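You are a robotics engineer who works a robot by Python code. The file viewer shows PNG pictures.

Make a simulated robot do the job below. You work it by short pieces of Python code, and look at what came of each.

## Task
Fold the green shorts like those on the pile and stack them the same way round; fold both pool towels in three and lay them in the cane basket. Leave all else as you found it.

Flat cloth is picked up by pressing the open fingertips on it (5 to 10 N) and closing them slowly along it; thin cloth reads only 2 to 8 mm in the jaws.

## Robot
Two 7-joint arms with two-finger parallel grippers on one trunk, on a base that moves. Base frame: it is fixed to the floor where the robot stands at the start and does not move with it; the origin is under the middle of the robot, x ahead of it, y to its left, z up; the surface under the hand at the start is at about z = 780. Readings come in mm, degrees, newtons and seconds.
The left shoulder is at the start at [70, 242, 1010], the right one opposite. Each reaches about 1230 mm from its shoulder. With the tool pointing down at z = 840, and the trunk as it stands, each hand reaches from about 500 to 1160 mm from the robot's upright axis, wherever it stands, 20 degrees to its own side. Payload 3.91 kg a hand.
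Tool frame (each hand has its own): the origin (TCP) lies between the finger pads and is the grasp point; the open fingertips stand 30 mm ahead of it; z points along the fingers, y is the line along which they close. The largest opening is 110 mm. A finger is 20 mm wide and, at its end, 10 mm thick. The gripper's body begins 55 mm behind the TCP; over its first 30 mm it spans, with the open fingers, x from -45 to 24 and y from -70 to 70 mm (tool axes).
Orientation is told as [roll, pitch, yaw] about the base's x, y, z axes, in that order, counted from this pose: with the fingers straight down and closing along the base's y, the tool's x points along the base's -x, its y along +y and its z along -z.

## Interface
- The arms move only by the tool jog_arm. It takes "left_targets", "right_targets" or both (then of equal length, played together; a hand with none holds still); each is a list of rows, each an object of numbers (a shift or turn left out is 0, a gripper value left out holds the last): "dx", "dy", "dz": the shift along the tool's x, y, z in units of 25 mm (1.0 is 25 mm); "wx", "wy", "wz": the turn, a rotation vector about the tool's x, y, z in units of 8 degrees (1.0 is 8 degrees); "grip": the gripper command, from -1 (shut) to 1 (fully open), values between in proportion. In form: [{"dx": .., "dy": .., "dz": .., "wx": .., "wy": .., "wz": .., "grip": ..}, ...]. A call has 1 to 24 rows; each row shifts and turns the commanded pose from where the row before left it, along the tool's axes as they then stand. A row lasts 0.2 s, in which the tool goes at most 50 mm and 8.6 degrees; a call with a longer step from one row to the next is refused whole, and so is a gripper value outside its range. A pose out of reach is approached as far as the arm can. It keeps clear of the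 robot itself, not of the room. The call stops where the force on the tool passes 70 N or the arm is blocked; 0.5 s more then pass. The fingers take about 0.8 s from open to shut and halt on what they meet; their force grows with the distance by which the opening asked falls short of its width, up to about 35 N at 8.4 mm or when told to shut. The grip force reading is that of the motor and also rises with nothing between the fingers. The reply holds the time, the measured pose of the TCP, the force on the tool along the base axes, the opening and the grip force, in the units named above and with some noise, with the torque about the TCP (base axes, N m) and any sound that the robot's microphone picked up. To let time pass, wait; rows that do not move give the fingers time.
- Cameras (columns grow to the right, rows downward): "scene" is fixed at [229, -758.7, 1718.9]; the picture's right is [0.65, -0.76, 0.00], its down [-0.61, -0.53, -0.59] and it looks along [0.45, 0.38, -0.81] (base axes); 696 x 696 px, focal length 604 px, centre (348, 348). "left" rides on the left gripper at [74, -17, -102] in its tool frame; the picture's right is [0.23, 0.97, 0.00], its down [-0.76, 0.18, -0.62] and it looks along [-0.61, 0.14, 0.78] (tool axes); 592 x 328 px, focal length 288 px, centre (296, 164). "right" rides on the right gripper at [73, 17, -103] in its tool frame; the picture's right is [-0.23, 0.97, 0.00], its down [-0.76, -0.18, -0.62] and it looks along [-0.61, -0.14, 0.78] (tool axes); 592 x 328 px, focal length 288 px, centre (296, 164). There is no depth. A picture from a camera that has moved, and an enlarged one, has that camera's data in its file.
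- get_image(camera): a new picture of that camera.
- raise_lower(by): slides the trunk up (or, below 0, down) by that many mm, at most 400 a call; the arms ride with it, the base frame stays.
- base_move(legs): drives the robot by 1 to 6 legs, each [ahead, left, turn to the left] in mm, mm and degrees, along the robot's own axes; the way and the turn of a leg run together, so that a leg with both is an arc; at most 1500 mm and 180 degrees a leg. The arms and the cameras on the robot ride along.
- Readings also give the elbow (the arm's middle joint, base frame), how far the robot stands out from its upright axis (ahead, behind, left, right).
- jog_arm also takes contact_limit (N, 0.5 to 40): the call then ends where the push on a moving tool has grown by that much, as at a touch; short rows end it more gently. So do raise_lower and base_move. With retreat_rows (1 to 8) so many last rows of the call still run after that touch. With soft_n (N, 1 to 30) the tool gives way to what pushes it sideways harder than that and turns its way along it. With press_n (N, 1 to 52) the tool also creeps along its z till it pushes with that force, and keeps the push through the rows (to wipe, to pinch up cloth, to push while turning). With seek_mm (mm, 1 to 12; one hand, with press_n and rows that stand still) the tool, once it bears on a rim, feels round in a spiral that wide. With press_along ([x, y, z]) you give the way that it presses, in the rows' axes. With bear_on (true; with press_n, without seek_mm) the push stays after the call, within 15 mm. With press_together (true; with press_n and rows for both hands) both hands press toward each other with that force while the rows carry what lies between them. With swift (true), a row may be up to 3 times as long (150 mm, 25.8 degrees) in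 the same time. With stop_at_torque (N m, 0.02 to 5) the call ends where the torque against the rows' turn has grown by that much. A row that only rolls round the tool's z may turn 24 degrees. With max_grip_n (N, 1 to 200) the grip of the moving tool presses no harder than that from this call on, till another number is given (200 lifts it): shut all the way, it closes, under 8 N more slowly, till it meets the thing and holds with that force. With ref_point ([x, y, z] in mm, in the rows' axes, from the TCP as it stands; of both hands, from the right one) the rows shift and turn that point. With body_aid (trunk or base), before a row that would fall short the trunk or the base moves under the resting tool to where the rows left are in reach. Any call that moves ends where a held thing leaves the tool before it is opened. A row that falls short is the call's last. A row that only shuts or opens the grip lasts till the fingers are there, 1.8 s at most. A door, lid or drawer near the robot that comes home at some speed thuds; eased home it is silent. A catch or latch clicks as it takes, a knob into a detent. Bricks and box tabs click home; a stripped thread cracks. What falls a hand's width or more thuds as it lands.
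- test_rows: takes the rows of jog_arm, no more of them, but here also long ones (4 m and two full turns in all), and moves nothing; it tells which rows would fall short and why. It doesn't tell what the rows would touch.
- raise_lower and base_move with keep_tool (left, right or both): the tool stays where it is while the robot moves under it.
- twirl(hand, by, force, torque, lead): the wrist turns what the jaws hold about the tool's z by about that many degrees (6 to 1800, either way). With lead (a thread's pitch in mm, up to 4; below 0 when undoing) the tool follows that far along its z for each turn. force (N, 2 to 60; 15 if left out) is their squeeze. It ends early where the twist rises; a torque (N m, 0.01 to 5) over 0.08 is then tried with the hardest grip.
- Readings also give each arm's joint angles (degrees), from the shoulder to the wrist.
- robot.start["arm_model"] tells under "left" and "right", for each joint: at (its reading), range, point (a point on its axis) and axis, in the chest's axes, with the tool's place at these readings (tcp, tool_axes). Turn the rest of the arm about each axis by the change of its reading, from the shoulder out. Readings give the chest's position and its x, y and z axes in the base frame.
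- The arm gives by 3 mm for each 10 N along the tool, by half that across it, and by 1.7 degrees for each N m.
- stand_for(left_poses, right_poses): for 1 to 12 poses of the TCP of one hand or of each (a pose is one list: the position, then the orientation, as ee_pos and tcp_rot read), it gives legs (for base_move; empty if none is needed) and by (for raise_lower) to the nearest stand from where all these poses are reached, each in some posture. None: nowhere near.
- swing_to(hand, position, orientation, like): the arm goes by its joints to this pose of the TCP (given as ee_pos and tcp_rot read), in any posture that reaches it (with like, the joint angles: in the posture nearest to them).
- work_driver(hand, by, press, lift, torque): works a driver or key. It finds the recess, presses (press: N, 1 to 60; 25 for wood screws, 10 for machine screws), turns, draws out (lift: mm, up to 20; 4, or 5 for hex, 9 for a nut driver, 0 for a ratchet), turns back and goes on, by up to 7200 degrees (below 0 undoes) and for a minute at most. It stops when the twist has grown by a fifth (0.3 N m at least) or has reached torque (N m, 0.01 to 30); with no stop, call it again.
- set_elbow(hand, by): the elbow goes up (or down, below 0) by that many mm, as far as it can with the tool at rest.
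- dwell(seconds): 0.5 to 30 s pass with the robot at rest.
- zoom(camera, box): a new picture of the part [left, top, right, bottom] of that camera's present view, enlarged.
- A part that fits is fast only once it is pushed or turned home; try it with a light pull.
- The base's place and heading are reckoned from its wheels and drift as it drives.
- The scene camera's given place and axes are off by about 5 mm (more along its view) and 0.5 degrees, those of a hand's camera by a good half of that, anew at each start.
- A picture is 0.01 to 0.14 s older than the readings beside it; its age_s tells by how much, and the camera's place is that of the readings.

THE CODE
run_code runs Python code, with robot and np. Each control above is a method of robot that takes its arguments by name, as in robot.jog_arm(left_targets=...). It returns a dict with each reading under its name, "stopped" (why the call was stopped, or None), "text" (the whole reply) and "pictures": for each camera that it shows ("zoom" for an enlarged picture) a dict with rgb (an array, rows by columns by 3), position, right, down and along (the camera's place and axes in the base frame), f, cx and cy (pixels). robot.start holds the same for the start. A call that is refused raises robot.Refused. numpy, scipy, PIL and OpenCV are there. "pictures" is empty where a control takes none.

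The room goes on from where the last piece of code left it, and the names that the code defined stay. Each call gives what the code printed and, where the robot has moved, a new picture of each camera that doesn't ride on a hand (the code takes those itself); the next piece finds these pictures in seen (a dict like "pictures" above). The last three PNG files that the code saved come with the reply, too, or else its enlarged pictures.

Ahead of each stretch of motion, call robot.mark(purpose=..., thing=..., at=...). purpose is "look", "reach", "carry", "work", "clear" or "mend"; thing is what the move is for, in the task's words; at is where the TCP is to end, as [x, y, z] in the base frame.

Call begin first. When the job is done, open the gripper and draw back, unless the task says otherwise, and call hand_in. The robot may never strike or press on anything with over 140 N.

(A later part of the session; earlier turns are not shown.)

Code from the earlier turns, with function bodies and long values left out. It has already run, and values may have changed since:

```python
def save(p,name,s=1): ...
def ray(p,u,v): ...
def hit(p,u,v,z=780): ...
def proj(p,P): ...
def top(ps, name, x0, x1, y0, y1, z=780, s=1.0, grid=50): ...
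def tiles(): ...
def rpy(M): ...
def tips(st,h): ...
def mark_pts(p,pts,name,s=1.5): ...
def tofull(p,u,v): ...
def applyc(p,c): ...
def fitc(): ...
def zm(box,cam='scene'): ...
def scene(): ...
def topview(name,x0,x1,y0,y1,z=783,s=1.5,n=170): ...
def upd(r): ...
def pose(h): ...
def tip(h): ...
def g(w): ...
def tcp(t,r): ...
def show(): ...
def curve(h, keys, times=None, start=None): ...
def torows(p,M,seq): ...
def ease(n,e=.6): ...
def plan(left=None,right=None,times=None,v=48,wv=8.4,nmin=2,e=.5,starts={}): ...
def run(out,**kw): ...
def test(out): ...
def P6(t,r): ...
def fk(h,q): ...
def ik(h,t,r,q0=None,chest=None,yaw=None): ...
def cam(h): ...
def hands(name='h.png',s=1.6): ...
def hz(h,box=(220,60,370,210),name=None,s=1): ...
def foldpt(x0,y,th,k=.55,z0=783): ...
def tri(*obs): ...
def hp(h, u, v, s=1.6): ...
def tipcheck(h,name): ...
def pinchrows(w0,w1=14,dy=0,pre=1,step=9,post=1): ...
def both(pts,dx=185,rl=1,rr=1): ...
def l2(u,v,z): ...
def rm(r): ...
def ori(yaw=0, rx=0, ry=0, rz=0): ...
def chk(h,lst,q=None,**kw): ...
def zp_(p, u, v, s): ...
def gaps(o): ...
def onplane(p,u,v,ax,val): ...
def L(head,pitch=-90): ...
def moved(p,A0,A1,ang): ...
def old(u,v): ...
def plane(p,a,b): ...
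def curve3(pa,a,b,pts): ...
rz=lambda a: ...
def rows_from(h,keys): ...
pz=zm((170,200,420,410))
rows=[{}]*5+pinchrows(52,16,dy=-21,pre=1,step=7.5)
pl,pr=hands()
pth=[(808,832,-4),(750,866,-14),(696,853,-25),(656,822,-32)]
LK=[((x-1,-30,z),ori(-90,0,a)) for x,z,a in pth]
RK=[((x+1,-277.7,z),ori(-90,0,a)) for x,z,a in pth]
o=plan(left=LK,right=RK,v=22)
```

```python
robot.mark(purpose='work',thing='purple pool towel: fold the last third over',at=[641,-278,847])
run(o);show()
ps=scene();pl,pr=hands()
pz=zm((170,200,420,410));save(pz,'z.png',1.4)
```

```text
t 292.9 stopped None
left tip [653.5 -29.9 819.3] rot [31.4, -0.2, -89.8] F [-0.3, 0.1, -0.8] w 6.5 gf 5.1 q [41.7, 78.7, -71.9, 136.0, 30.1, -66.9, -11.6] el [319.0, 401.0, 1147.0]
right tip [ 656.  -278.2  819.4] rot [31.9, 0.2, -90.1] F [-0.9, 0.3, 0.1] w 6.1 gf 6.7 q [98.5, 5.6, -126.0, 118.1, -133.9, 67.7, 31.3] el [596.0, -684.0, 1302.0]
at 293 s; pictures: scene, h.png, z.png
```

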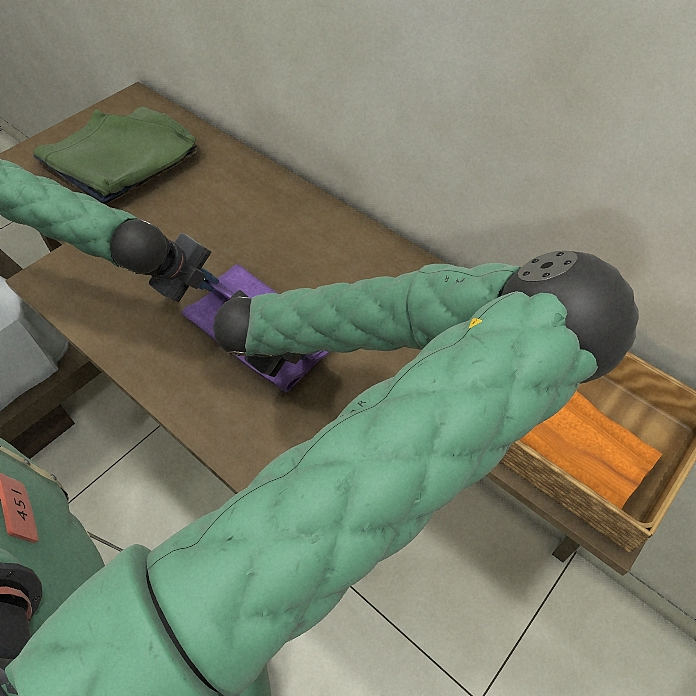

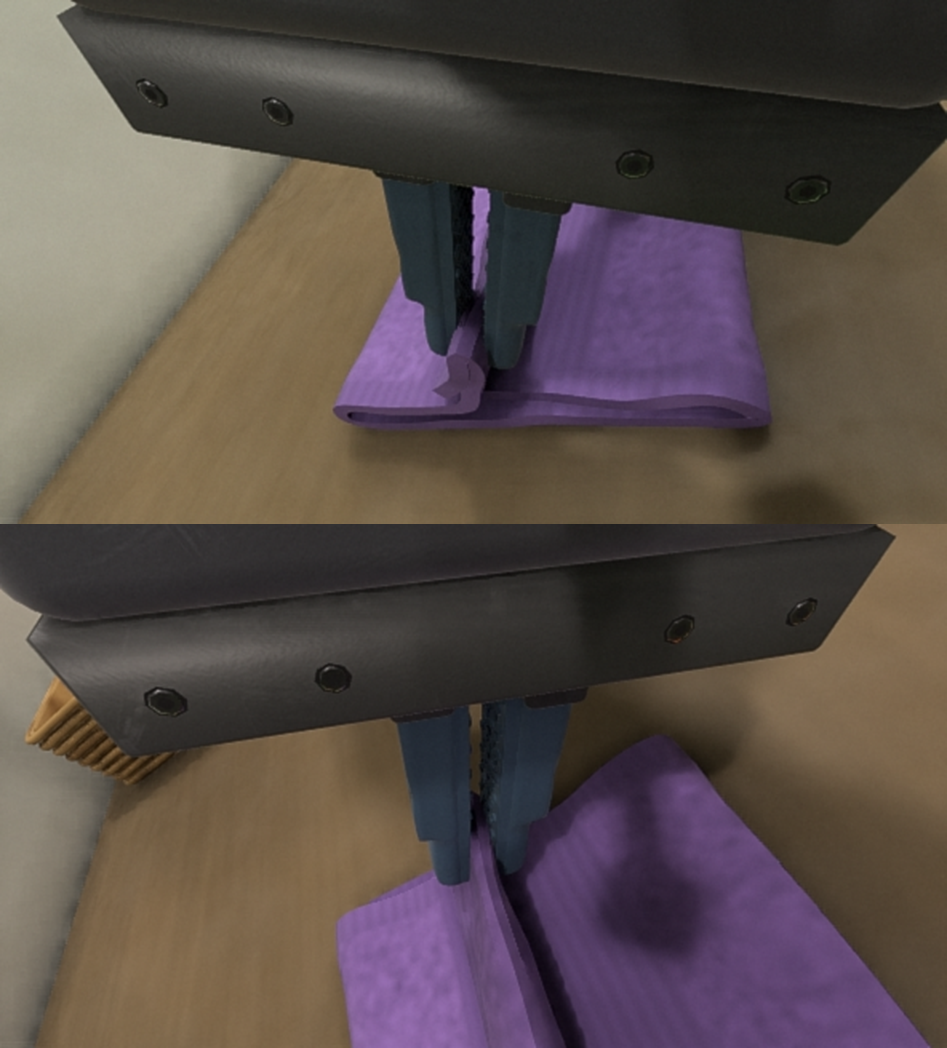

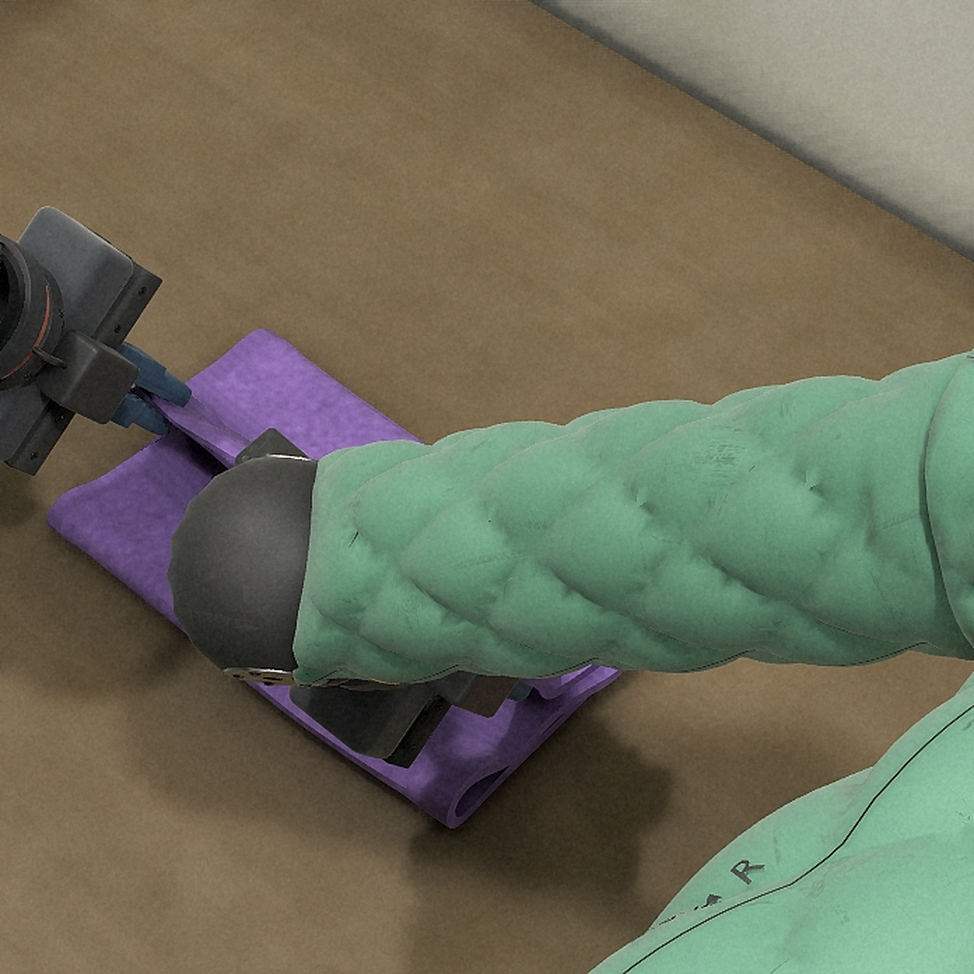

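```python
print('far crease L',hit(pl,*hp('left',334,410),790).round(),hit(pl,*hp('left',400,280),792).round(),'near L',hit(pl,*hp('left',771,417),788).round())
print('far crease R',hit(pr,*hp('right',338,920),792).round(),hit(pr,*hp('right',350,1040),792).round(),'near R',hit(pr,*hp('right',680,740),790).round())
print(hit(pz,262/1.4,328/1.4,797).round(),hit(pz,48/1.4,520/1.4,787).round(),hit(pz,455/1.4,828/1.4,783).round())
_=hz('left',(230,30,400,130),'hzl.png',1.8)
```

```text
far crease L [746. -18. 790.] [736. -90. 792.] near L [577. -17. 788.]
far crease R [ 742. -299.  792.] [ 740. -249.  792.] near R [ 580. -299.  790.]
[734.  -9. 797.] [578. -17. 787.] [ 584. -297.  783.]
at 293 s; pictures: hzl.png
```

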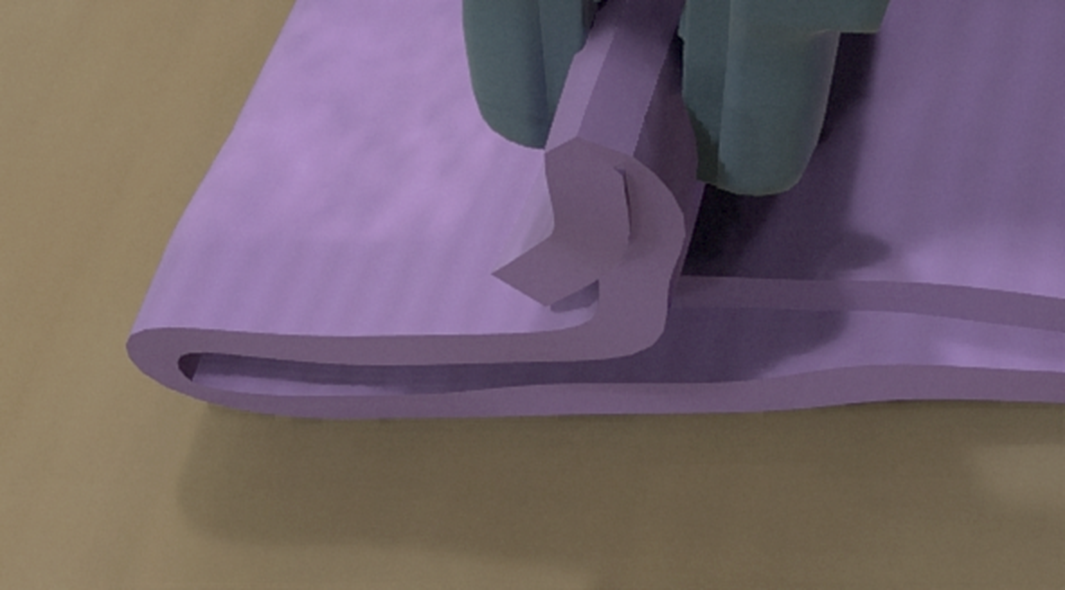

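```python
seq=[(648,818,-29,None),(648,818,-22,28),(648,817,-15,46),(647,815,-8,60),(645,813,-1,62)]
def seqrows(h,seq,y,dx=0):
    p,M=pose(h);return torows(p,M,[(tcp((x+dx,y,z),ori(-90,0,a)),ori(-90,0,a),w) for x,z,a,w in seq])
robot.mark(purpose='work',thing='purple pool towel: let go and lay the hem flat',at=[560,-278,850])
upd(robot.jog_arm(left_targets=seqrows('left',seq,-30),right_targets=seqrows('right',seq,-278,1)));show()
ps=scene();pl,pr=hands()
pz=zm((170,230,370,410));save(pz,'z.png',1.4)
```

```text
t 295.0 stopped None
left tip [645.6 -29.6 813.4] rot [1.1, 0.2, -90.2] F [-0.1, 0.4, -0.2] w 62.6 gf 0.1 q [49.6, 73.5, -70.9, 126.1, 67.7, -80.1, -28.9] el [364.0, 379.0, 1135.0]
right tip [ 646.8 -278.2  812.6] rot [1.0, 0.0, -90.0] F [-0.2, 0.1, -0.1] w 63.0 gf 0.0 q [96.9, 8.5, -120.9, 107.7, -94.2, 59.3, 0.3] el [591.0, -710.0, 1294.0]
at 295 s; pictures: scene, h.png, z.png
```

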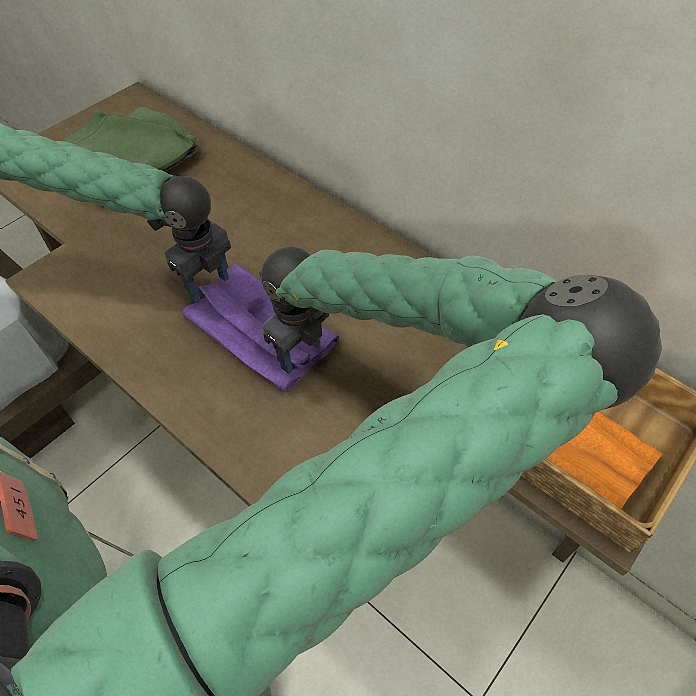

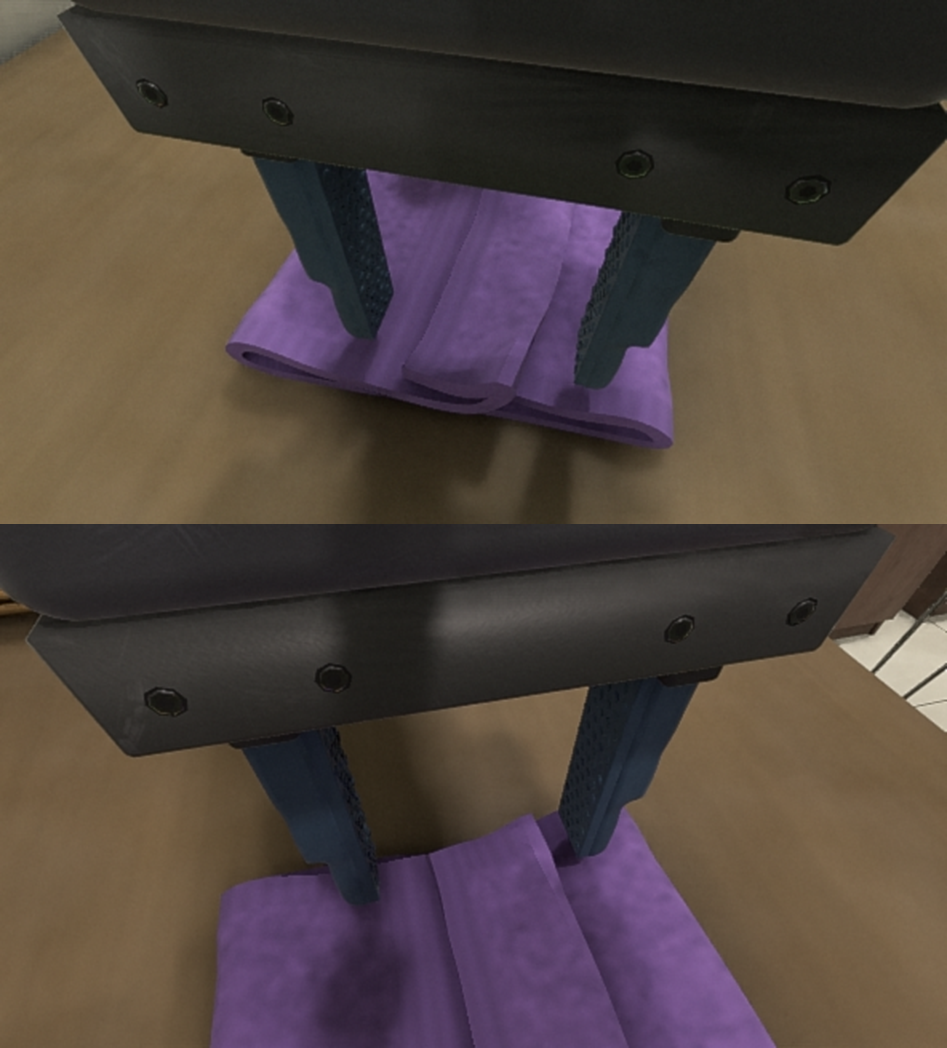

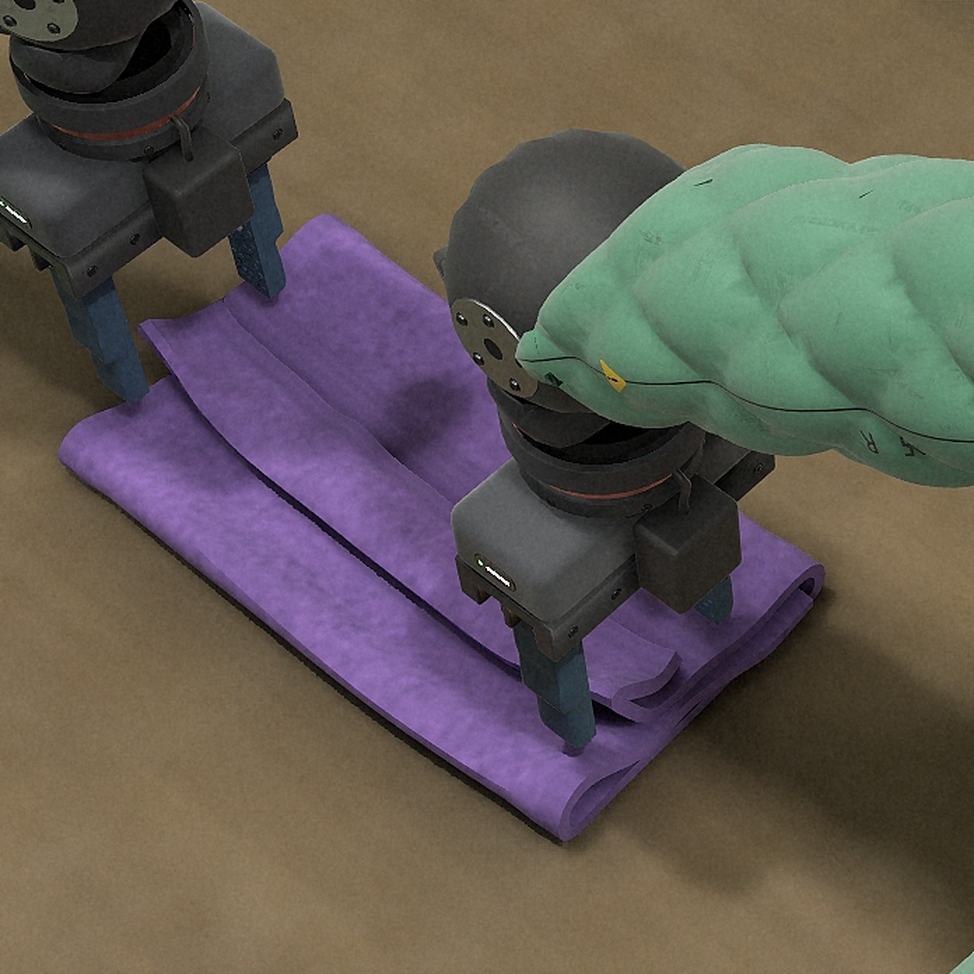

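```python
print('R hem',tri((pr,*hp('right',429,854)),(pz,678/1.4,654/1.4)),'R fold',tri((pr,*hp('right',533,814)),(pz,622/1.4,686/1.4)))
print('L hem',tri((pl,*hp('left',405,367)),(pz,222/1.4,302/1.4)),'L fold',tri((pl,*hp('left',512,387)),(pz,143/1.4,320/1.4)))
for u,v in[(700,645),(760,600),(800,570),(580,780),(620,755)]: print(onplane(pz,u/1.4,v/1.4,1,-294).round())
_=hz('left',(220,30,420,140),'hzl.png',1.8);_=hz('right',(220,20,420,140),'hzr.png',1.8)
```

```text
R hem (array([ 660.2, -284.5,  809.6]), [0.8, 0.8]) R fold (array([ 627.3, -284.6,  823. ]), [1.8, 1.8])
L hem (array([667.9, -17.9, 804. ]), [0.5, 0.5]) L fold (array([632.2, -12.6, 818.7]), [1.6, 1.6])
[ 662. -294.  822.]
[ 695. -294.  816.]
[ 718. -294.  812.]
[ 596. -294.  806.]
[ 617. -294.  799.]
at 295 s; pictures: hzl.png, hzr.png
```

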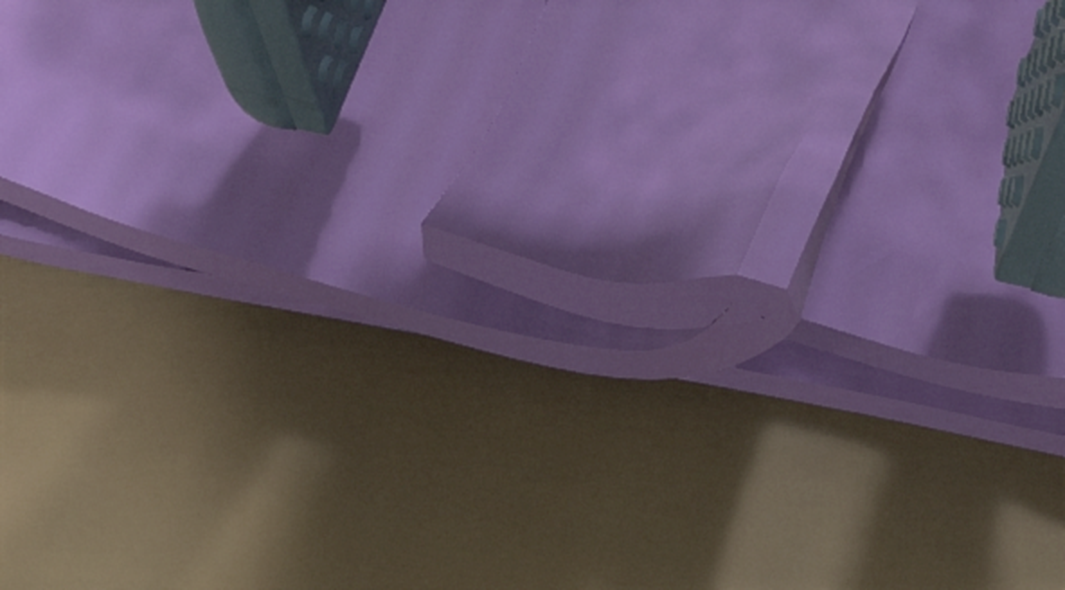

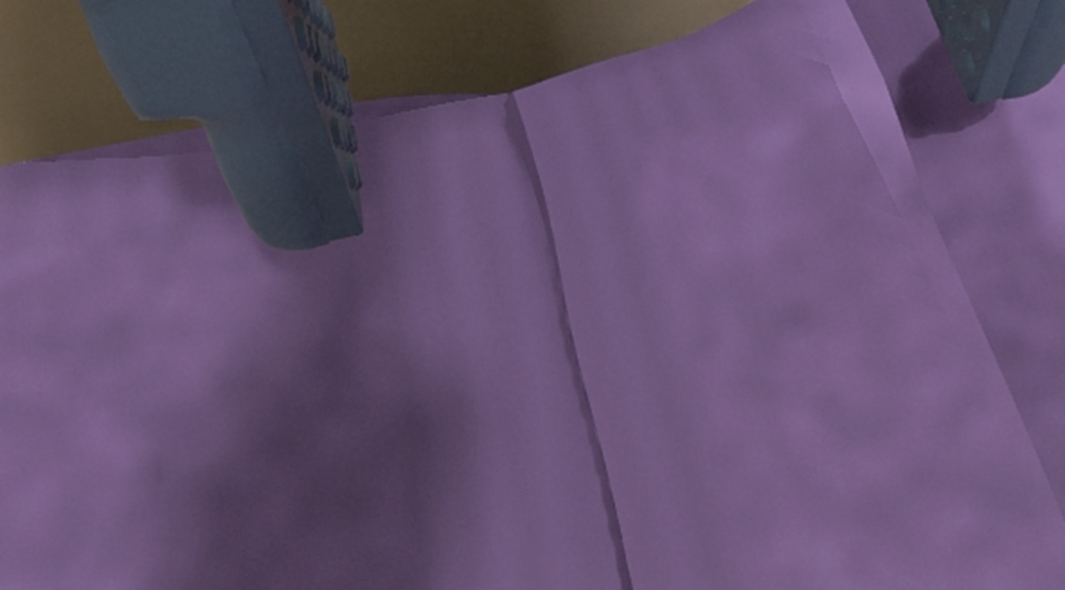

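```python
LK=[((645,-35,807),ori(-90,0,10),62),((622,-38,807),ori(-90,0,13),62),((592,-38,810),ori(-90,0,14),62),((564,-38,816),ori(-90,0,14),62),((550,-40,845),ori(-90,0,10),60)]
RK=[((643,-273,810),ori(-90,0,10),62),((620,-270,809),ori(-90,0,13),62),((592,-270,811),ori(-90,0,14),62),((564,-270,817),ori(-90,0,14),62),((550,-268,846),ori(-90,0,10),60)]
o=plan(left=LK,right=RK,times=[1.2,2.2,3.3,4.3,5.3],v=13,wv=6);print(len(o['left']));test(o)
run(o);show()
ps=scene();pl,pr=hands()
pz=zm((150,230,370,410));save(pz,'z.png',1.4)
```

```text
16
16 rows: every row is in reach
t 298.6 stopped None
left tip [549.9 -39.5 844.9] rot [-9.9, 0.0, -89.8] F [0.0, 0.2, -0.3] w 59.8 gf 0.1 q [49.5, 76.6, -70.8, 133.7, 78.0, -85.6, -25.1] el [344.0, 391.0, 1154.0]
right tip [ 549.3 -268.3  846.3] rot [-9.8, 0.1, -90.0] F [0.1, -0.1, -0.1] w 60.1 gf 0.1 q [97.5, 9.2, -118.0, 114.8, -84.0, 61.7, 1.3] el [589.0, -715.0, 1301.0]
at 299 s; pictures: scene, h.png, z.png
```

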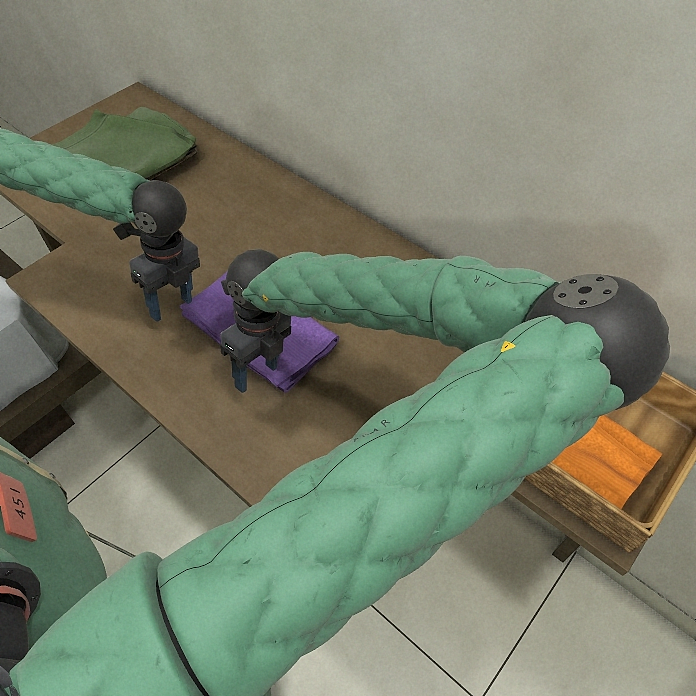

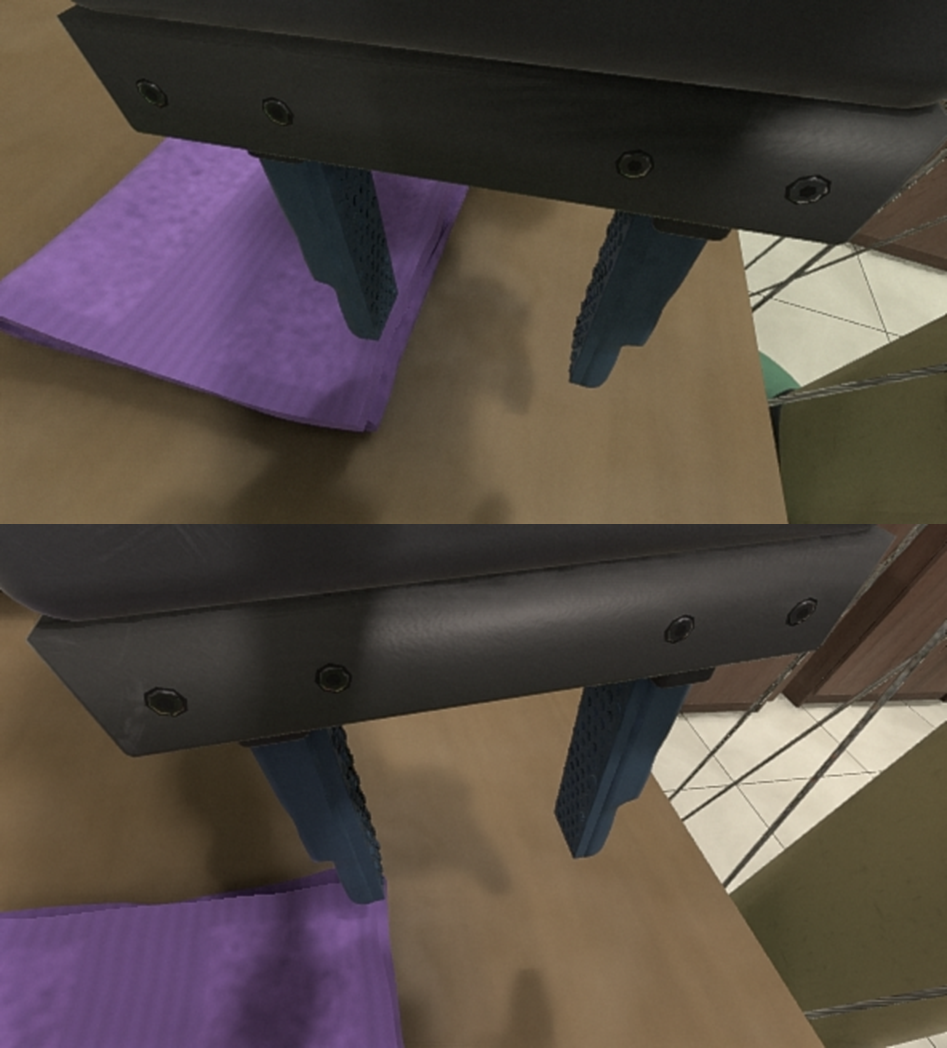

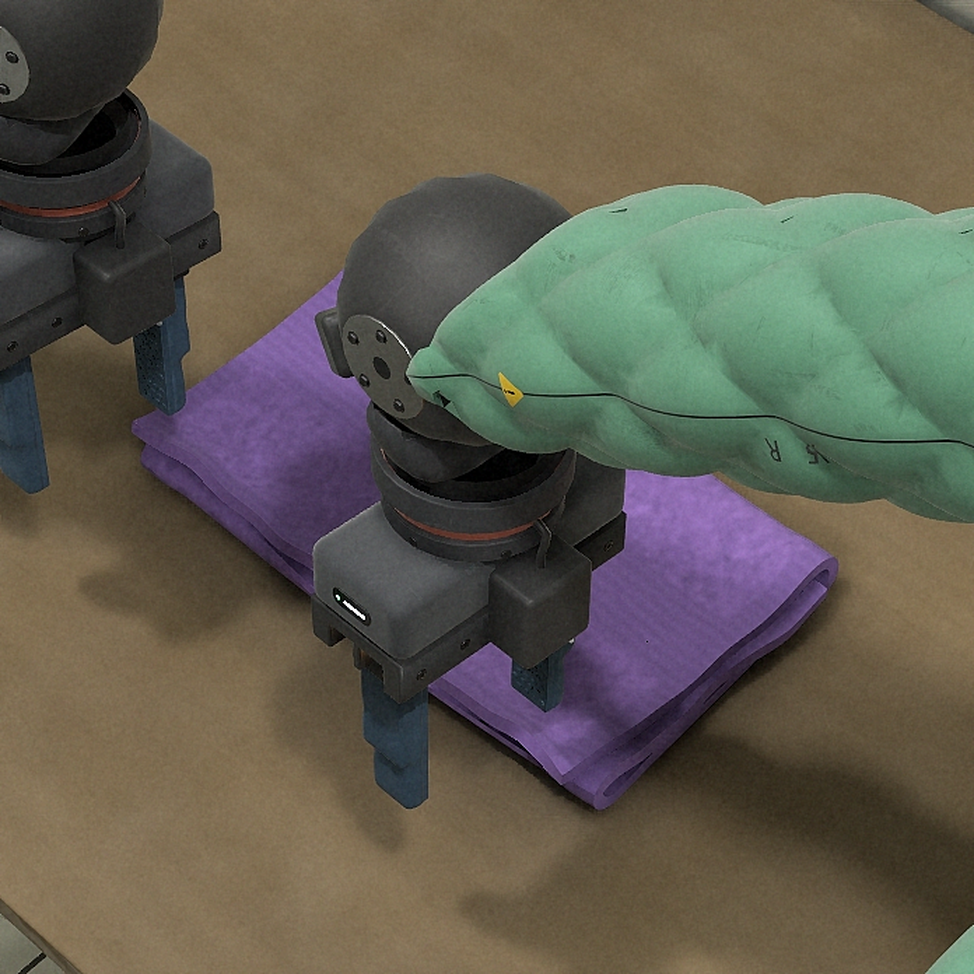

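```python
for nm,(u,v,z) in dict(nearL=(143,462,788),nearR=(603,808,783),farR=(838,568,798),farmid=(716,476,802),hemR=(562,777,808),hemL=(133,428,808)).items(): print(nm,hit(pz,u/1.4,v/1.4,z).round())
print(hit(pl,*hp('left',2,284),800).round(),hit(pl,*hp('left',160,141),800).round(),hit(pl,*hp('left',372,430),800).round())
robot.mark(purpose='reach',thing='folded purple pool towel',at=[689,-255,820])
o=plan(left=[((625,-50,858),ori(-90,0,4),60),((688,-56,828),ori(-90),60)],right=[((625,-260,858),ori(-90,0,4),60),((689,-254,828),ori(-90),60)],v=30)
run(o);show()
ps=scene();pl,pr=hands()
pz=zm((150,230,370,410));save(pz,'z.png',1.4)
```

```text
nearL [576. -19. 788.]
nearR [ 583. -297.  783.]
farR [ 729. -296.  798.]
farmid [ 730. -225.  802.]
hemR [ 573. -286.  808.]
hemL [578. -17. 808.]
[732. -27. 800.] [ 730. -120.  800.] [576. -14. 800.]
t 300.4 stopped None
left tip [688.  -56.9 827.9] rot [-0.1, -0.1, -90.3] F [-0.1, 0.2, -0.7] w 59.8 gf 0.0 q [52.6, 68.4, -68.9, 121.8, 71.0, -84.9, -29.9] el [402.0, 354.0, 1111.0]
right tip [ 689.3 -253.7  827.6] rot [-0.4, -0.1, -90.0] F [0.0, 0.1, 0.0] w 60.1 gf 0.1 q [97.0, 6.5, -118.2, 101.0, -88.1, 61.8, -6.3] el [596.0, -690.0, 1289.0]
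at 300 s; pictures: scene, h.png, z.png
```

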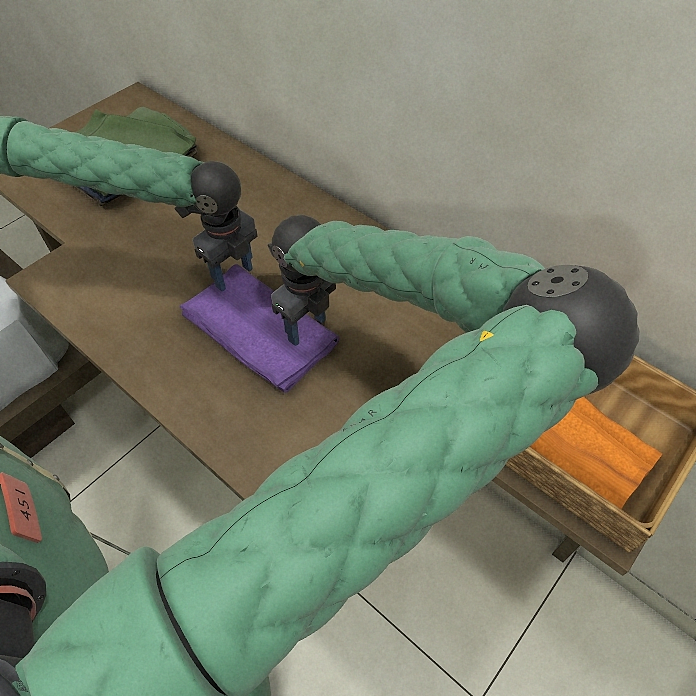

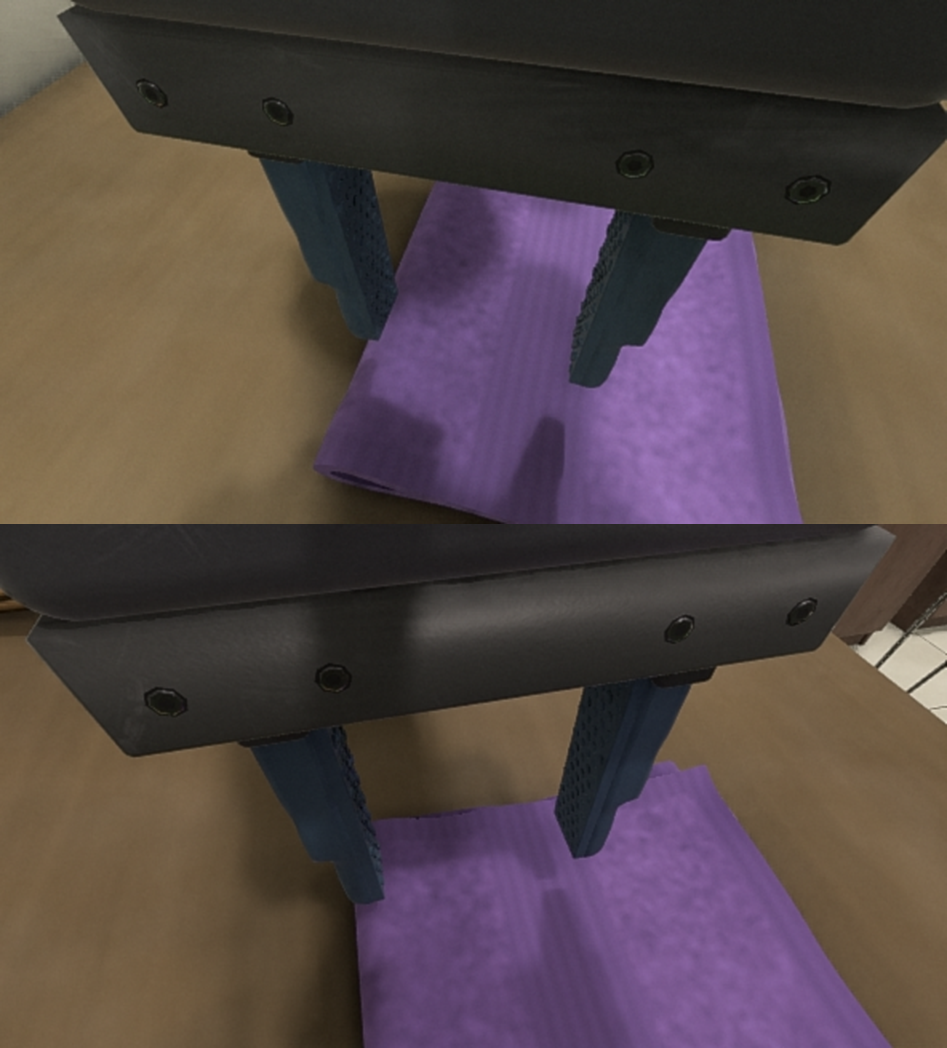

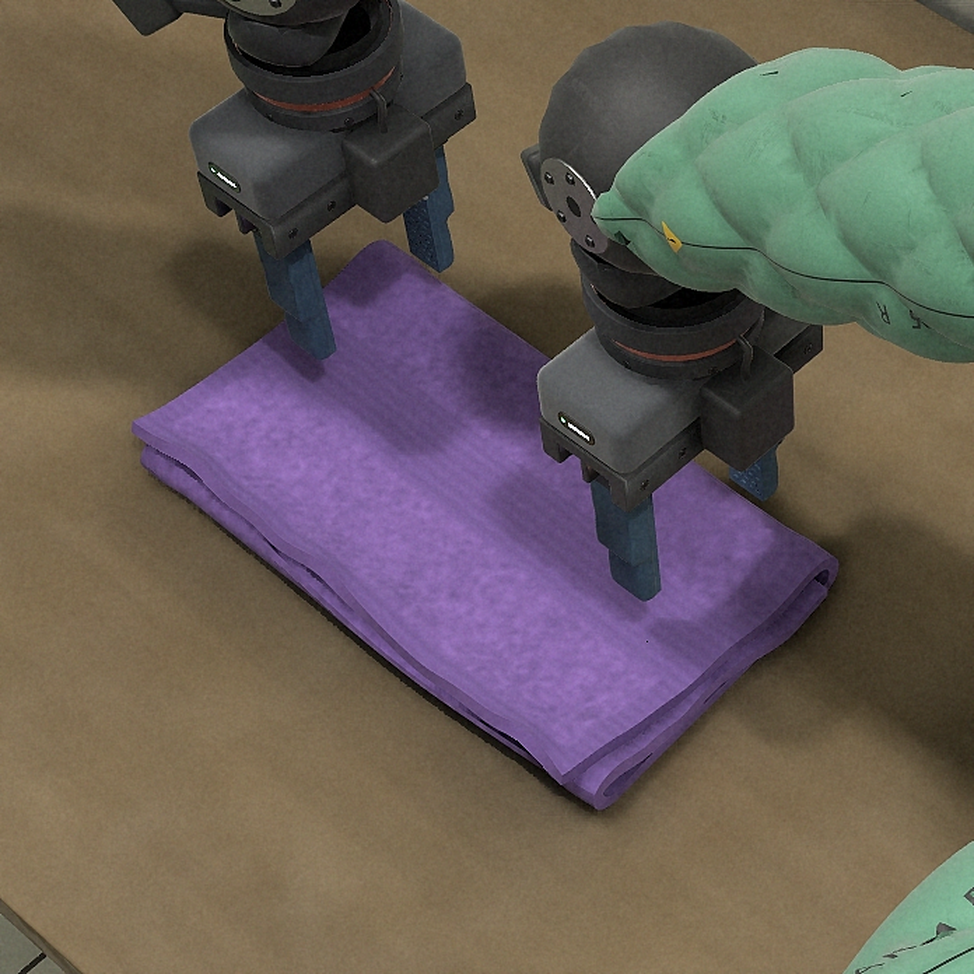

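```python
print(hit(pl,*hp('left',314,466),795).round(),hit(pl,*hp('left',435,184),798).round(),hit(pr,*hp('right',357,920),798).round(),hit(pr,*hp('right',365,1040),798).round())
o=plan(left=[((682,-57,806),ori(-90),60)],right=[((682,-253,806),ori(-90),60)],v=14)
run(o)
rows=[{}]*6+pinchrows(60,24,dy=-22,step=7.5,post=2)
upd(robot.jog_arm(left_targets=rows,right_targets=rows,press_n=8));show()
ps=scene();pl,pr=hands()
pz=zm((150,230,370,410));save(pz,'z.png',1.4)
```

```text
[734. -14. 795.] [ 732. -156.  798.] [ 733. -255.  798.] [ 733. -215.  798.]
t 304.8 stopped None
left tip [660.6 -58.3 791.2] rot [0.1, -0.3, -89.8] F [0.1, -1.5, 8.3] w 13.0 gf 31.6 q [48.9, 69.0, -70.2, 123.3, 67.4, -81.6, -27.8] el [390.0, 359.0, 1101.0]
right tip [ 661.  -251.8  790.4] rot [0.4, 0.1, -90.1] F [0.6, 0.5, 8.8] w 12.6 gf 32.8 q [95.2, 5.6, -120.6, 103.0, -92.7, 59.2, -1.5] el [598.0, -683.0, 1270.0]
at 305 s; pictures: scene, h.png, z.png
```

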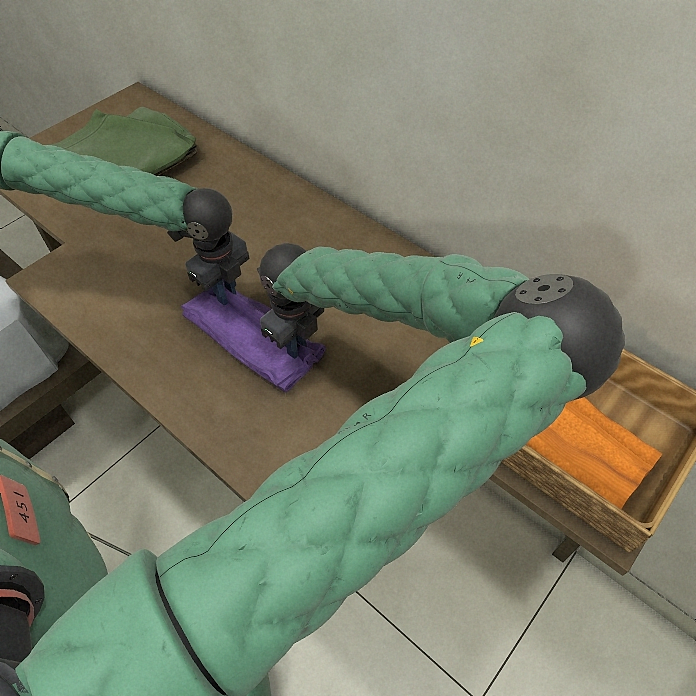

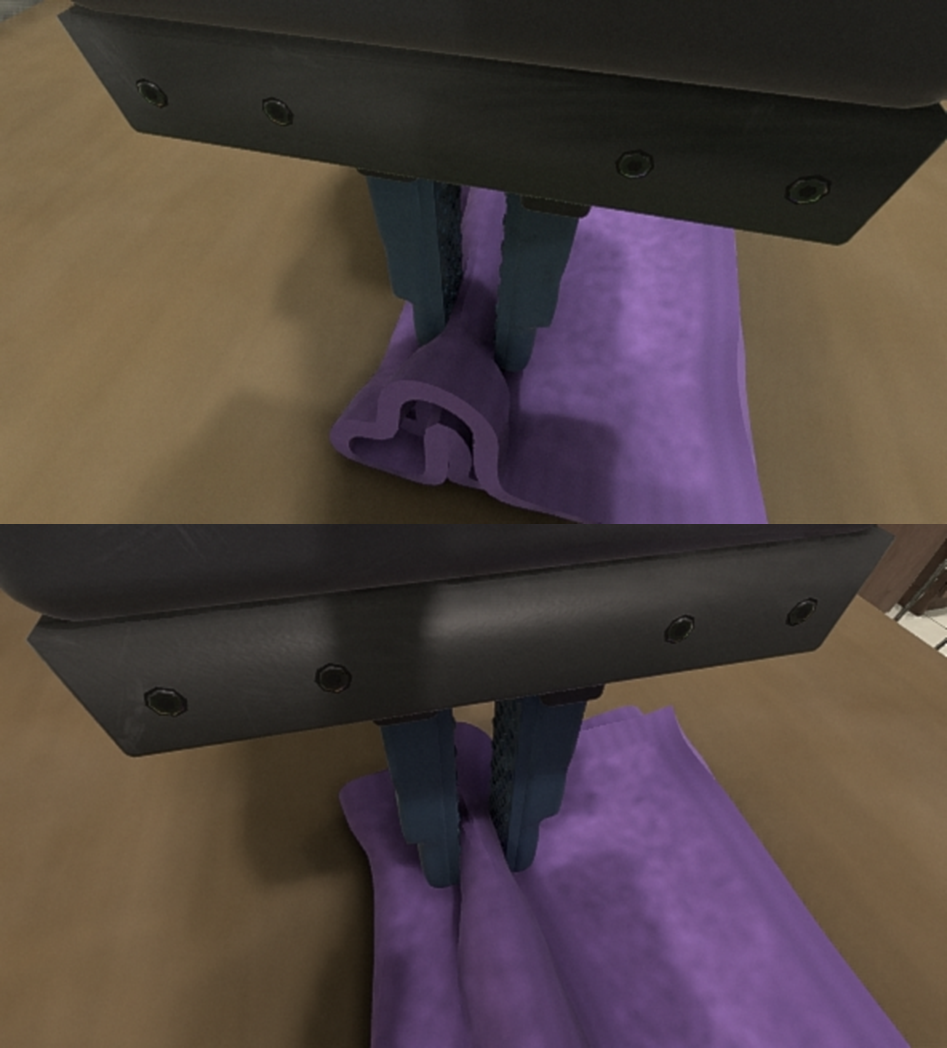

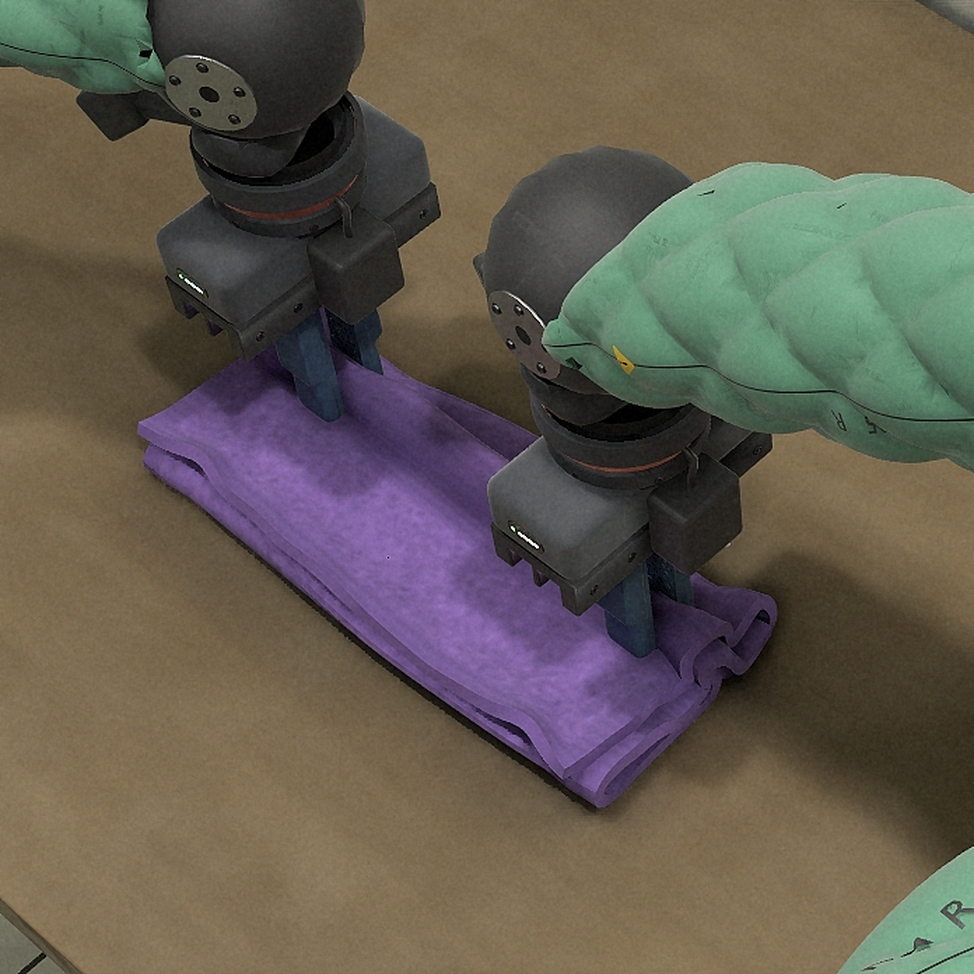

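```python
yL,yR=-58,-252
pth=[(655,-8,862),(680,-110,962),(742,-360,1000),(782,-563,968)]
LK=[((x,yL+dy,z),ori(-90)) for x,dy,z in pth];RK=[((x,yR+dy,z),ori(-90)) for x,dy,z in pth]
o=plan(left=LK,right=RK,times=[1.3,2.7,4.8,6.6],v=44);print(len(o['left']));test(o);chk('left',LK);chk('right',RK)
```

```text
26
26 rows: every row is in reach
left [655 -66 862] [  0.   0. -90.] err 0.0 [ 53.  69. -68. 126.  73. -87. -27.] elbow [ 399.  363. 1116.]
left [ 680 -168  962] [  0.   0. -90.] err 0.0 [ 63.  57. -65. 125.  79. -99. -18.] elbow [ 495.  291. 1108.]
left [ 742 -418 1000] [  0.   0. -90.] err 0.0 [  72.   29.  -70.  107.   77. -105.   -8.] elbow [ 641.   56. 1097.]
left [ 782 -621  968] [  0.   0. -90.] err 0.0 [  74.    7.  -74.   83.   72. -101.  -10.] elbow [ 663. -142. 1102.]
right [ 655 -260  862] [  0.   0. -90.] err 0.0 [  99.    8. -117.  106.  -88.   62.   -3.] elbow [ 591. -700. 1312.]
right [ 680 -362  962] [  0.   0. -90.] err 0.0 [ 106.   20. -115.  111.  -82.   67.  -13.] elbow [ 543. -804. 1373.]
right [ 742 -612 1000] [  0.   0. -90.] err 0.0 [ 110.   41. -118.  108.  -80.   72.  -38.] elbow [ 422. -967. 1369.]
right [ 782 -815  968] [  0.   0. -90.] err 0.0 [ 107.   52. -121.   96.  -80.   72.  -59.] elbow [  353. -1029.  1332.]
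at 305 s; pictures: scene
```

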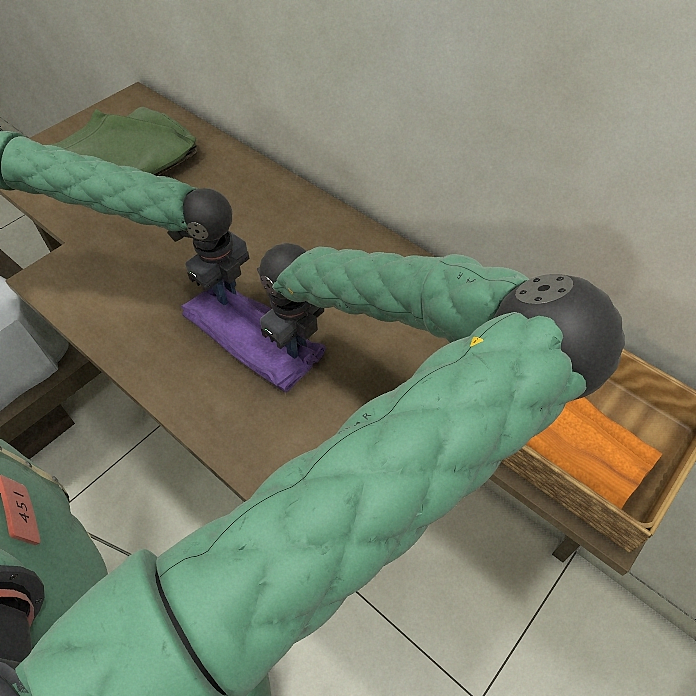

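```python
o=plan(left=LK,right=RK,times=[1.3,2.7,4.8,6.6],v=48.5);print(len(o['left']))
robot.mark(purpose='carry',thing='folded purple pool towel, to the cane basket',at=[835,-815,850])
run(o);show()
ps=scene();pl,pr=hands()
pz=zm((430,280,696,570));save(pz,'z.png',1.4)
```

```text
23
t 309.9 stopped None
left tip [ 781.8 -623.7  960.8] rot [-0.1, 0.3, -90.2] F [0.2, -2.0, -0.8] w 12.6 gf 30.2 q [77.1, 9.1, -78.2, 85.2, 75.8, -98.2, -7.9] el [669.0, -132.0, 1127.0]
right tip [ 783.3 -818.5  964.3] rot [-0.2, 0.2, -89.9] F [-0.2, 1.7, 0.0] w 11.5 gf 29.6 q [108.9, 52.1, -121.3, 97.4, -80.6, 72.5, -58.0] el [346.0, -1035.0, 1337.0]
at 310 s; pictures: scene, h.png, z.png
```

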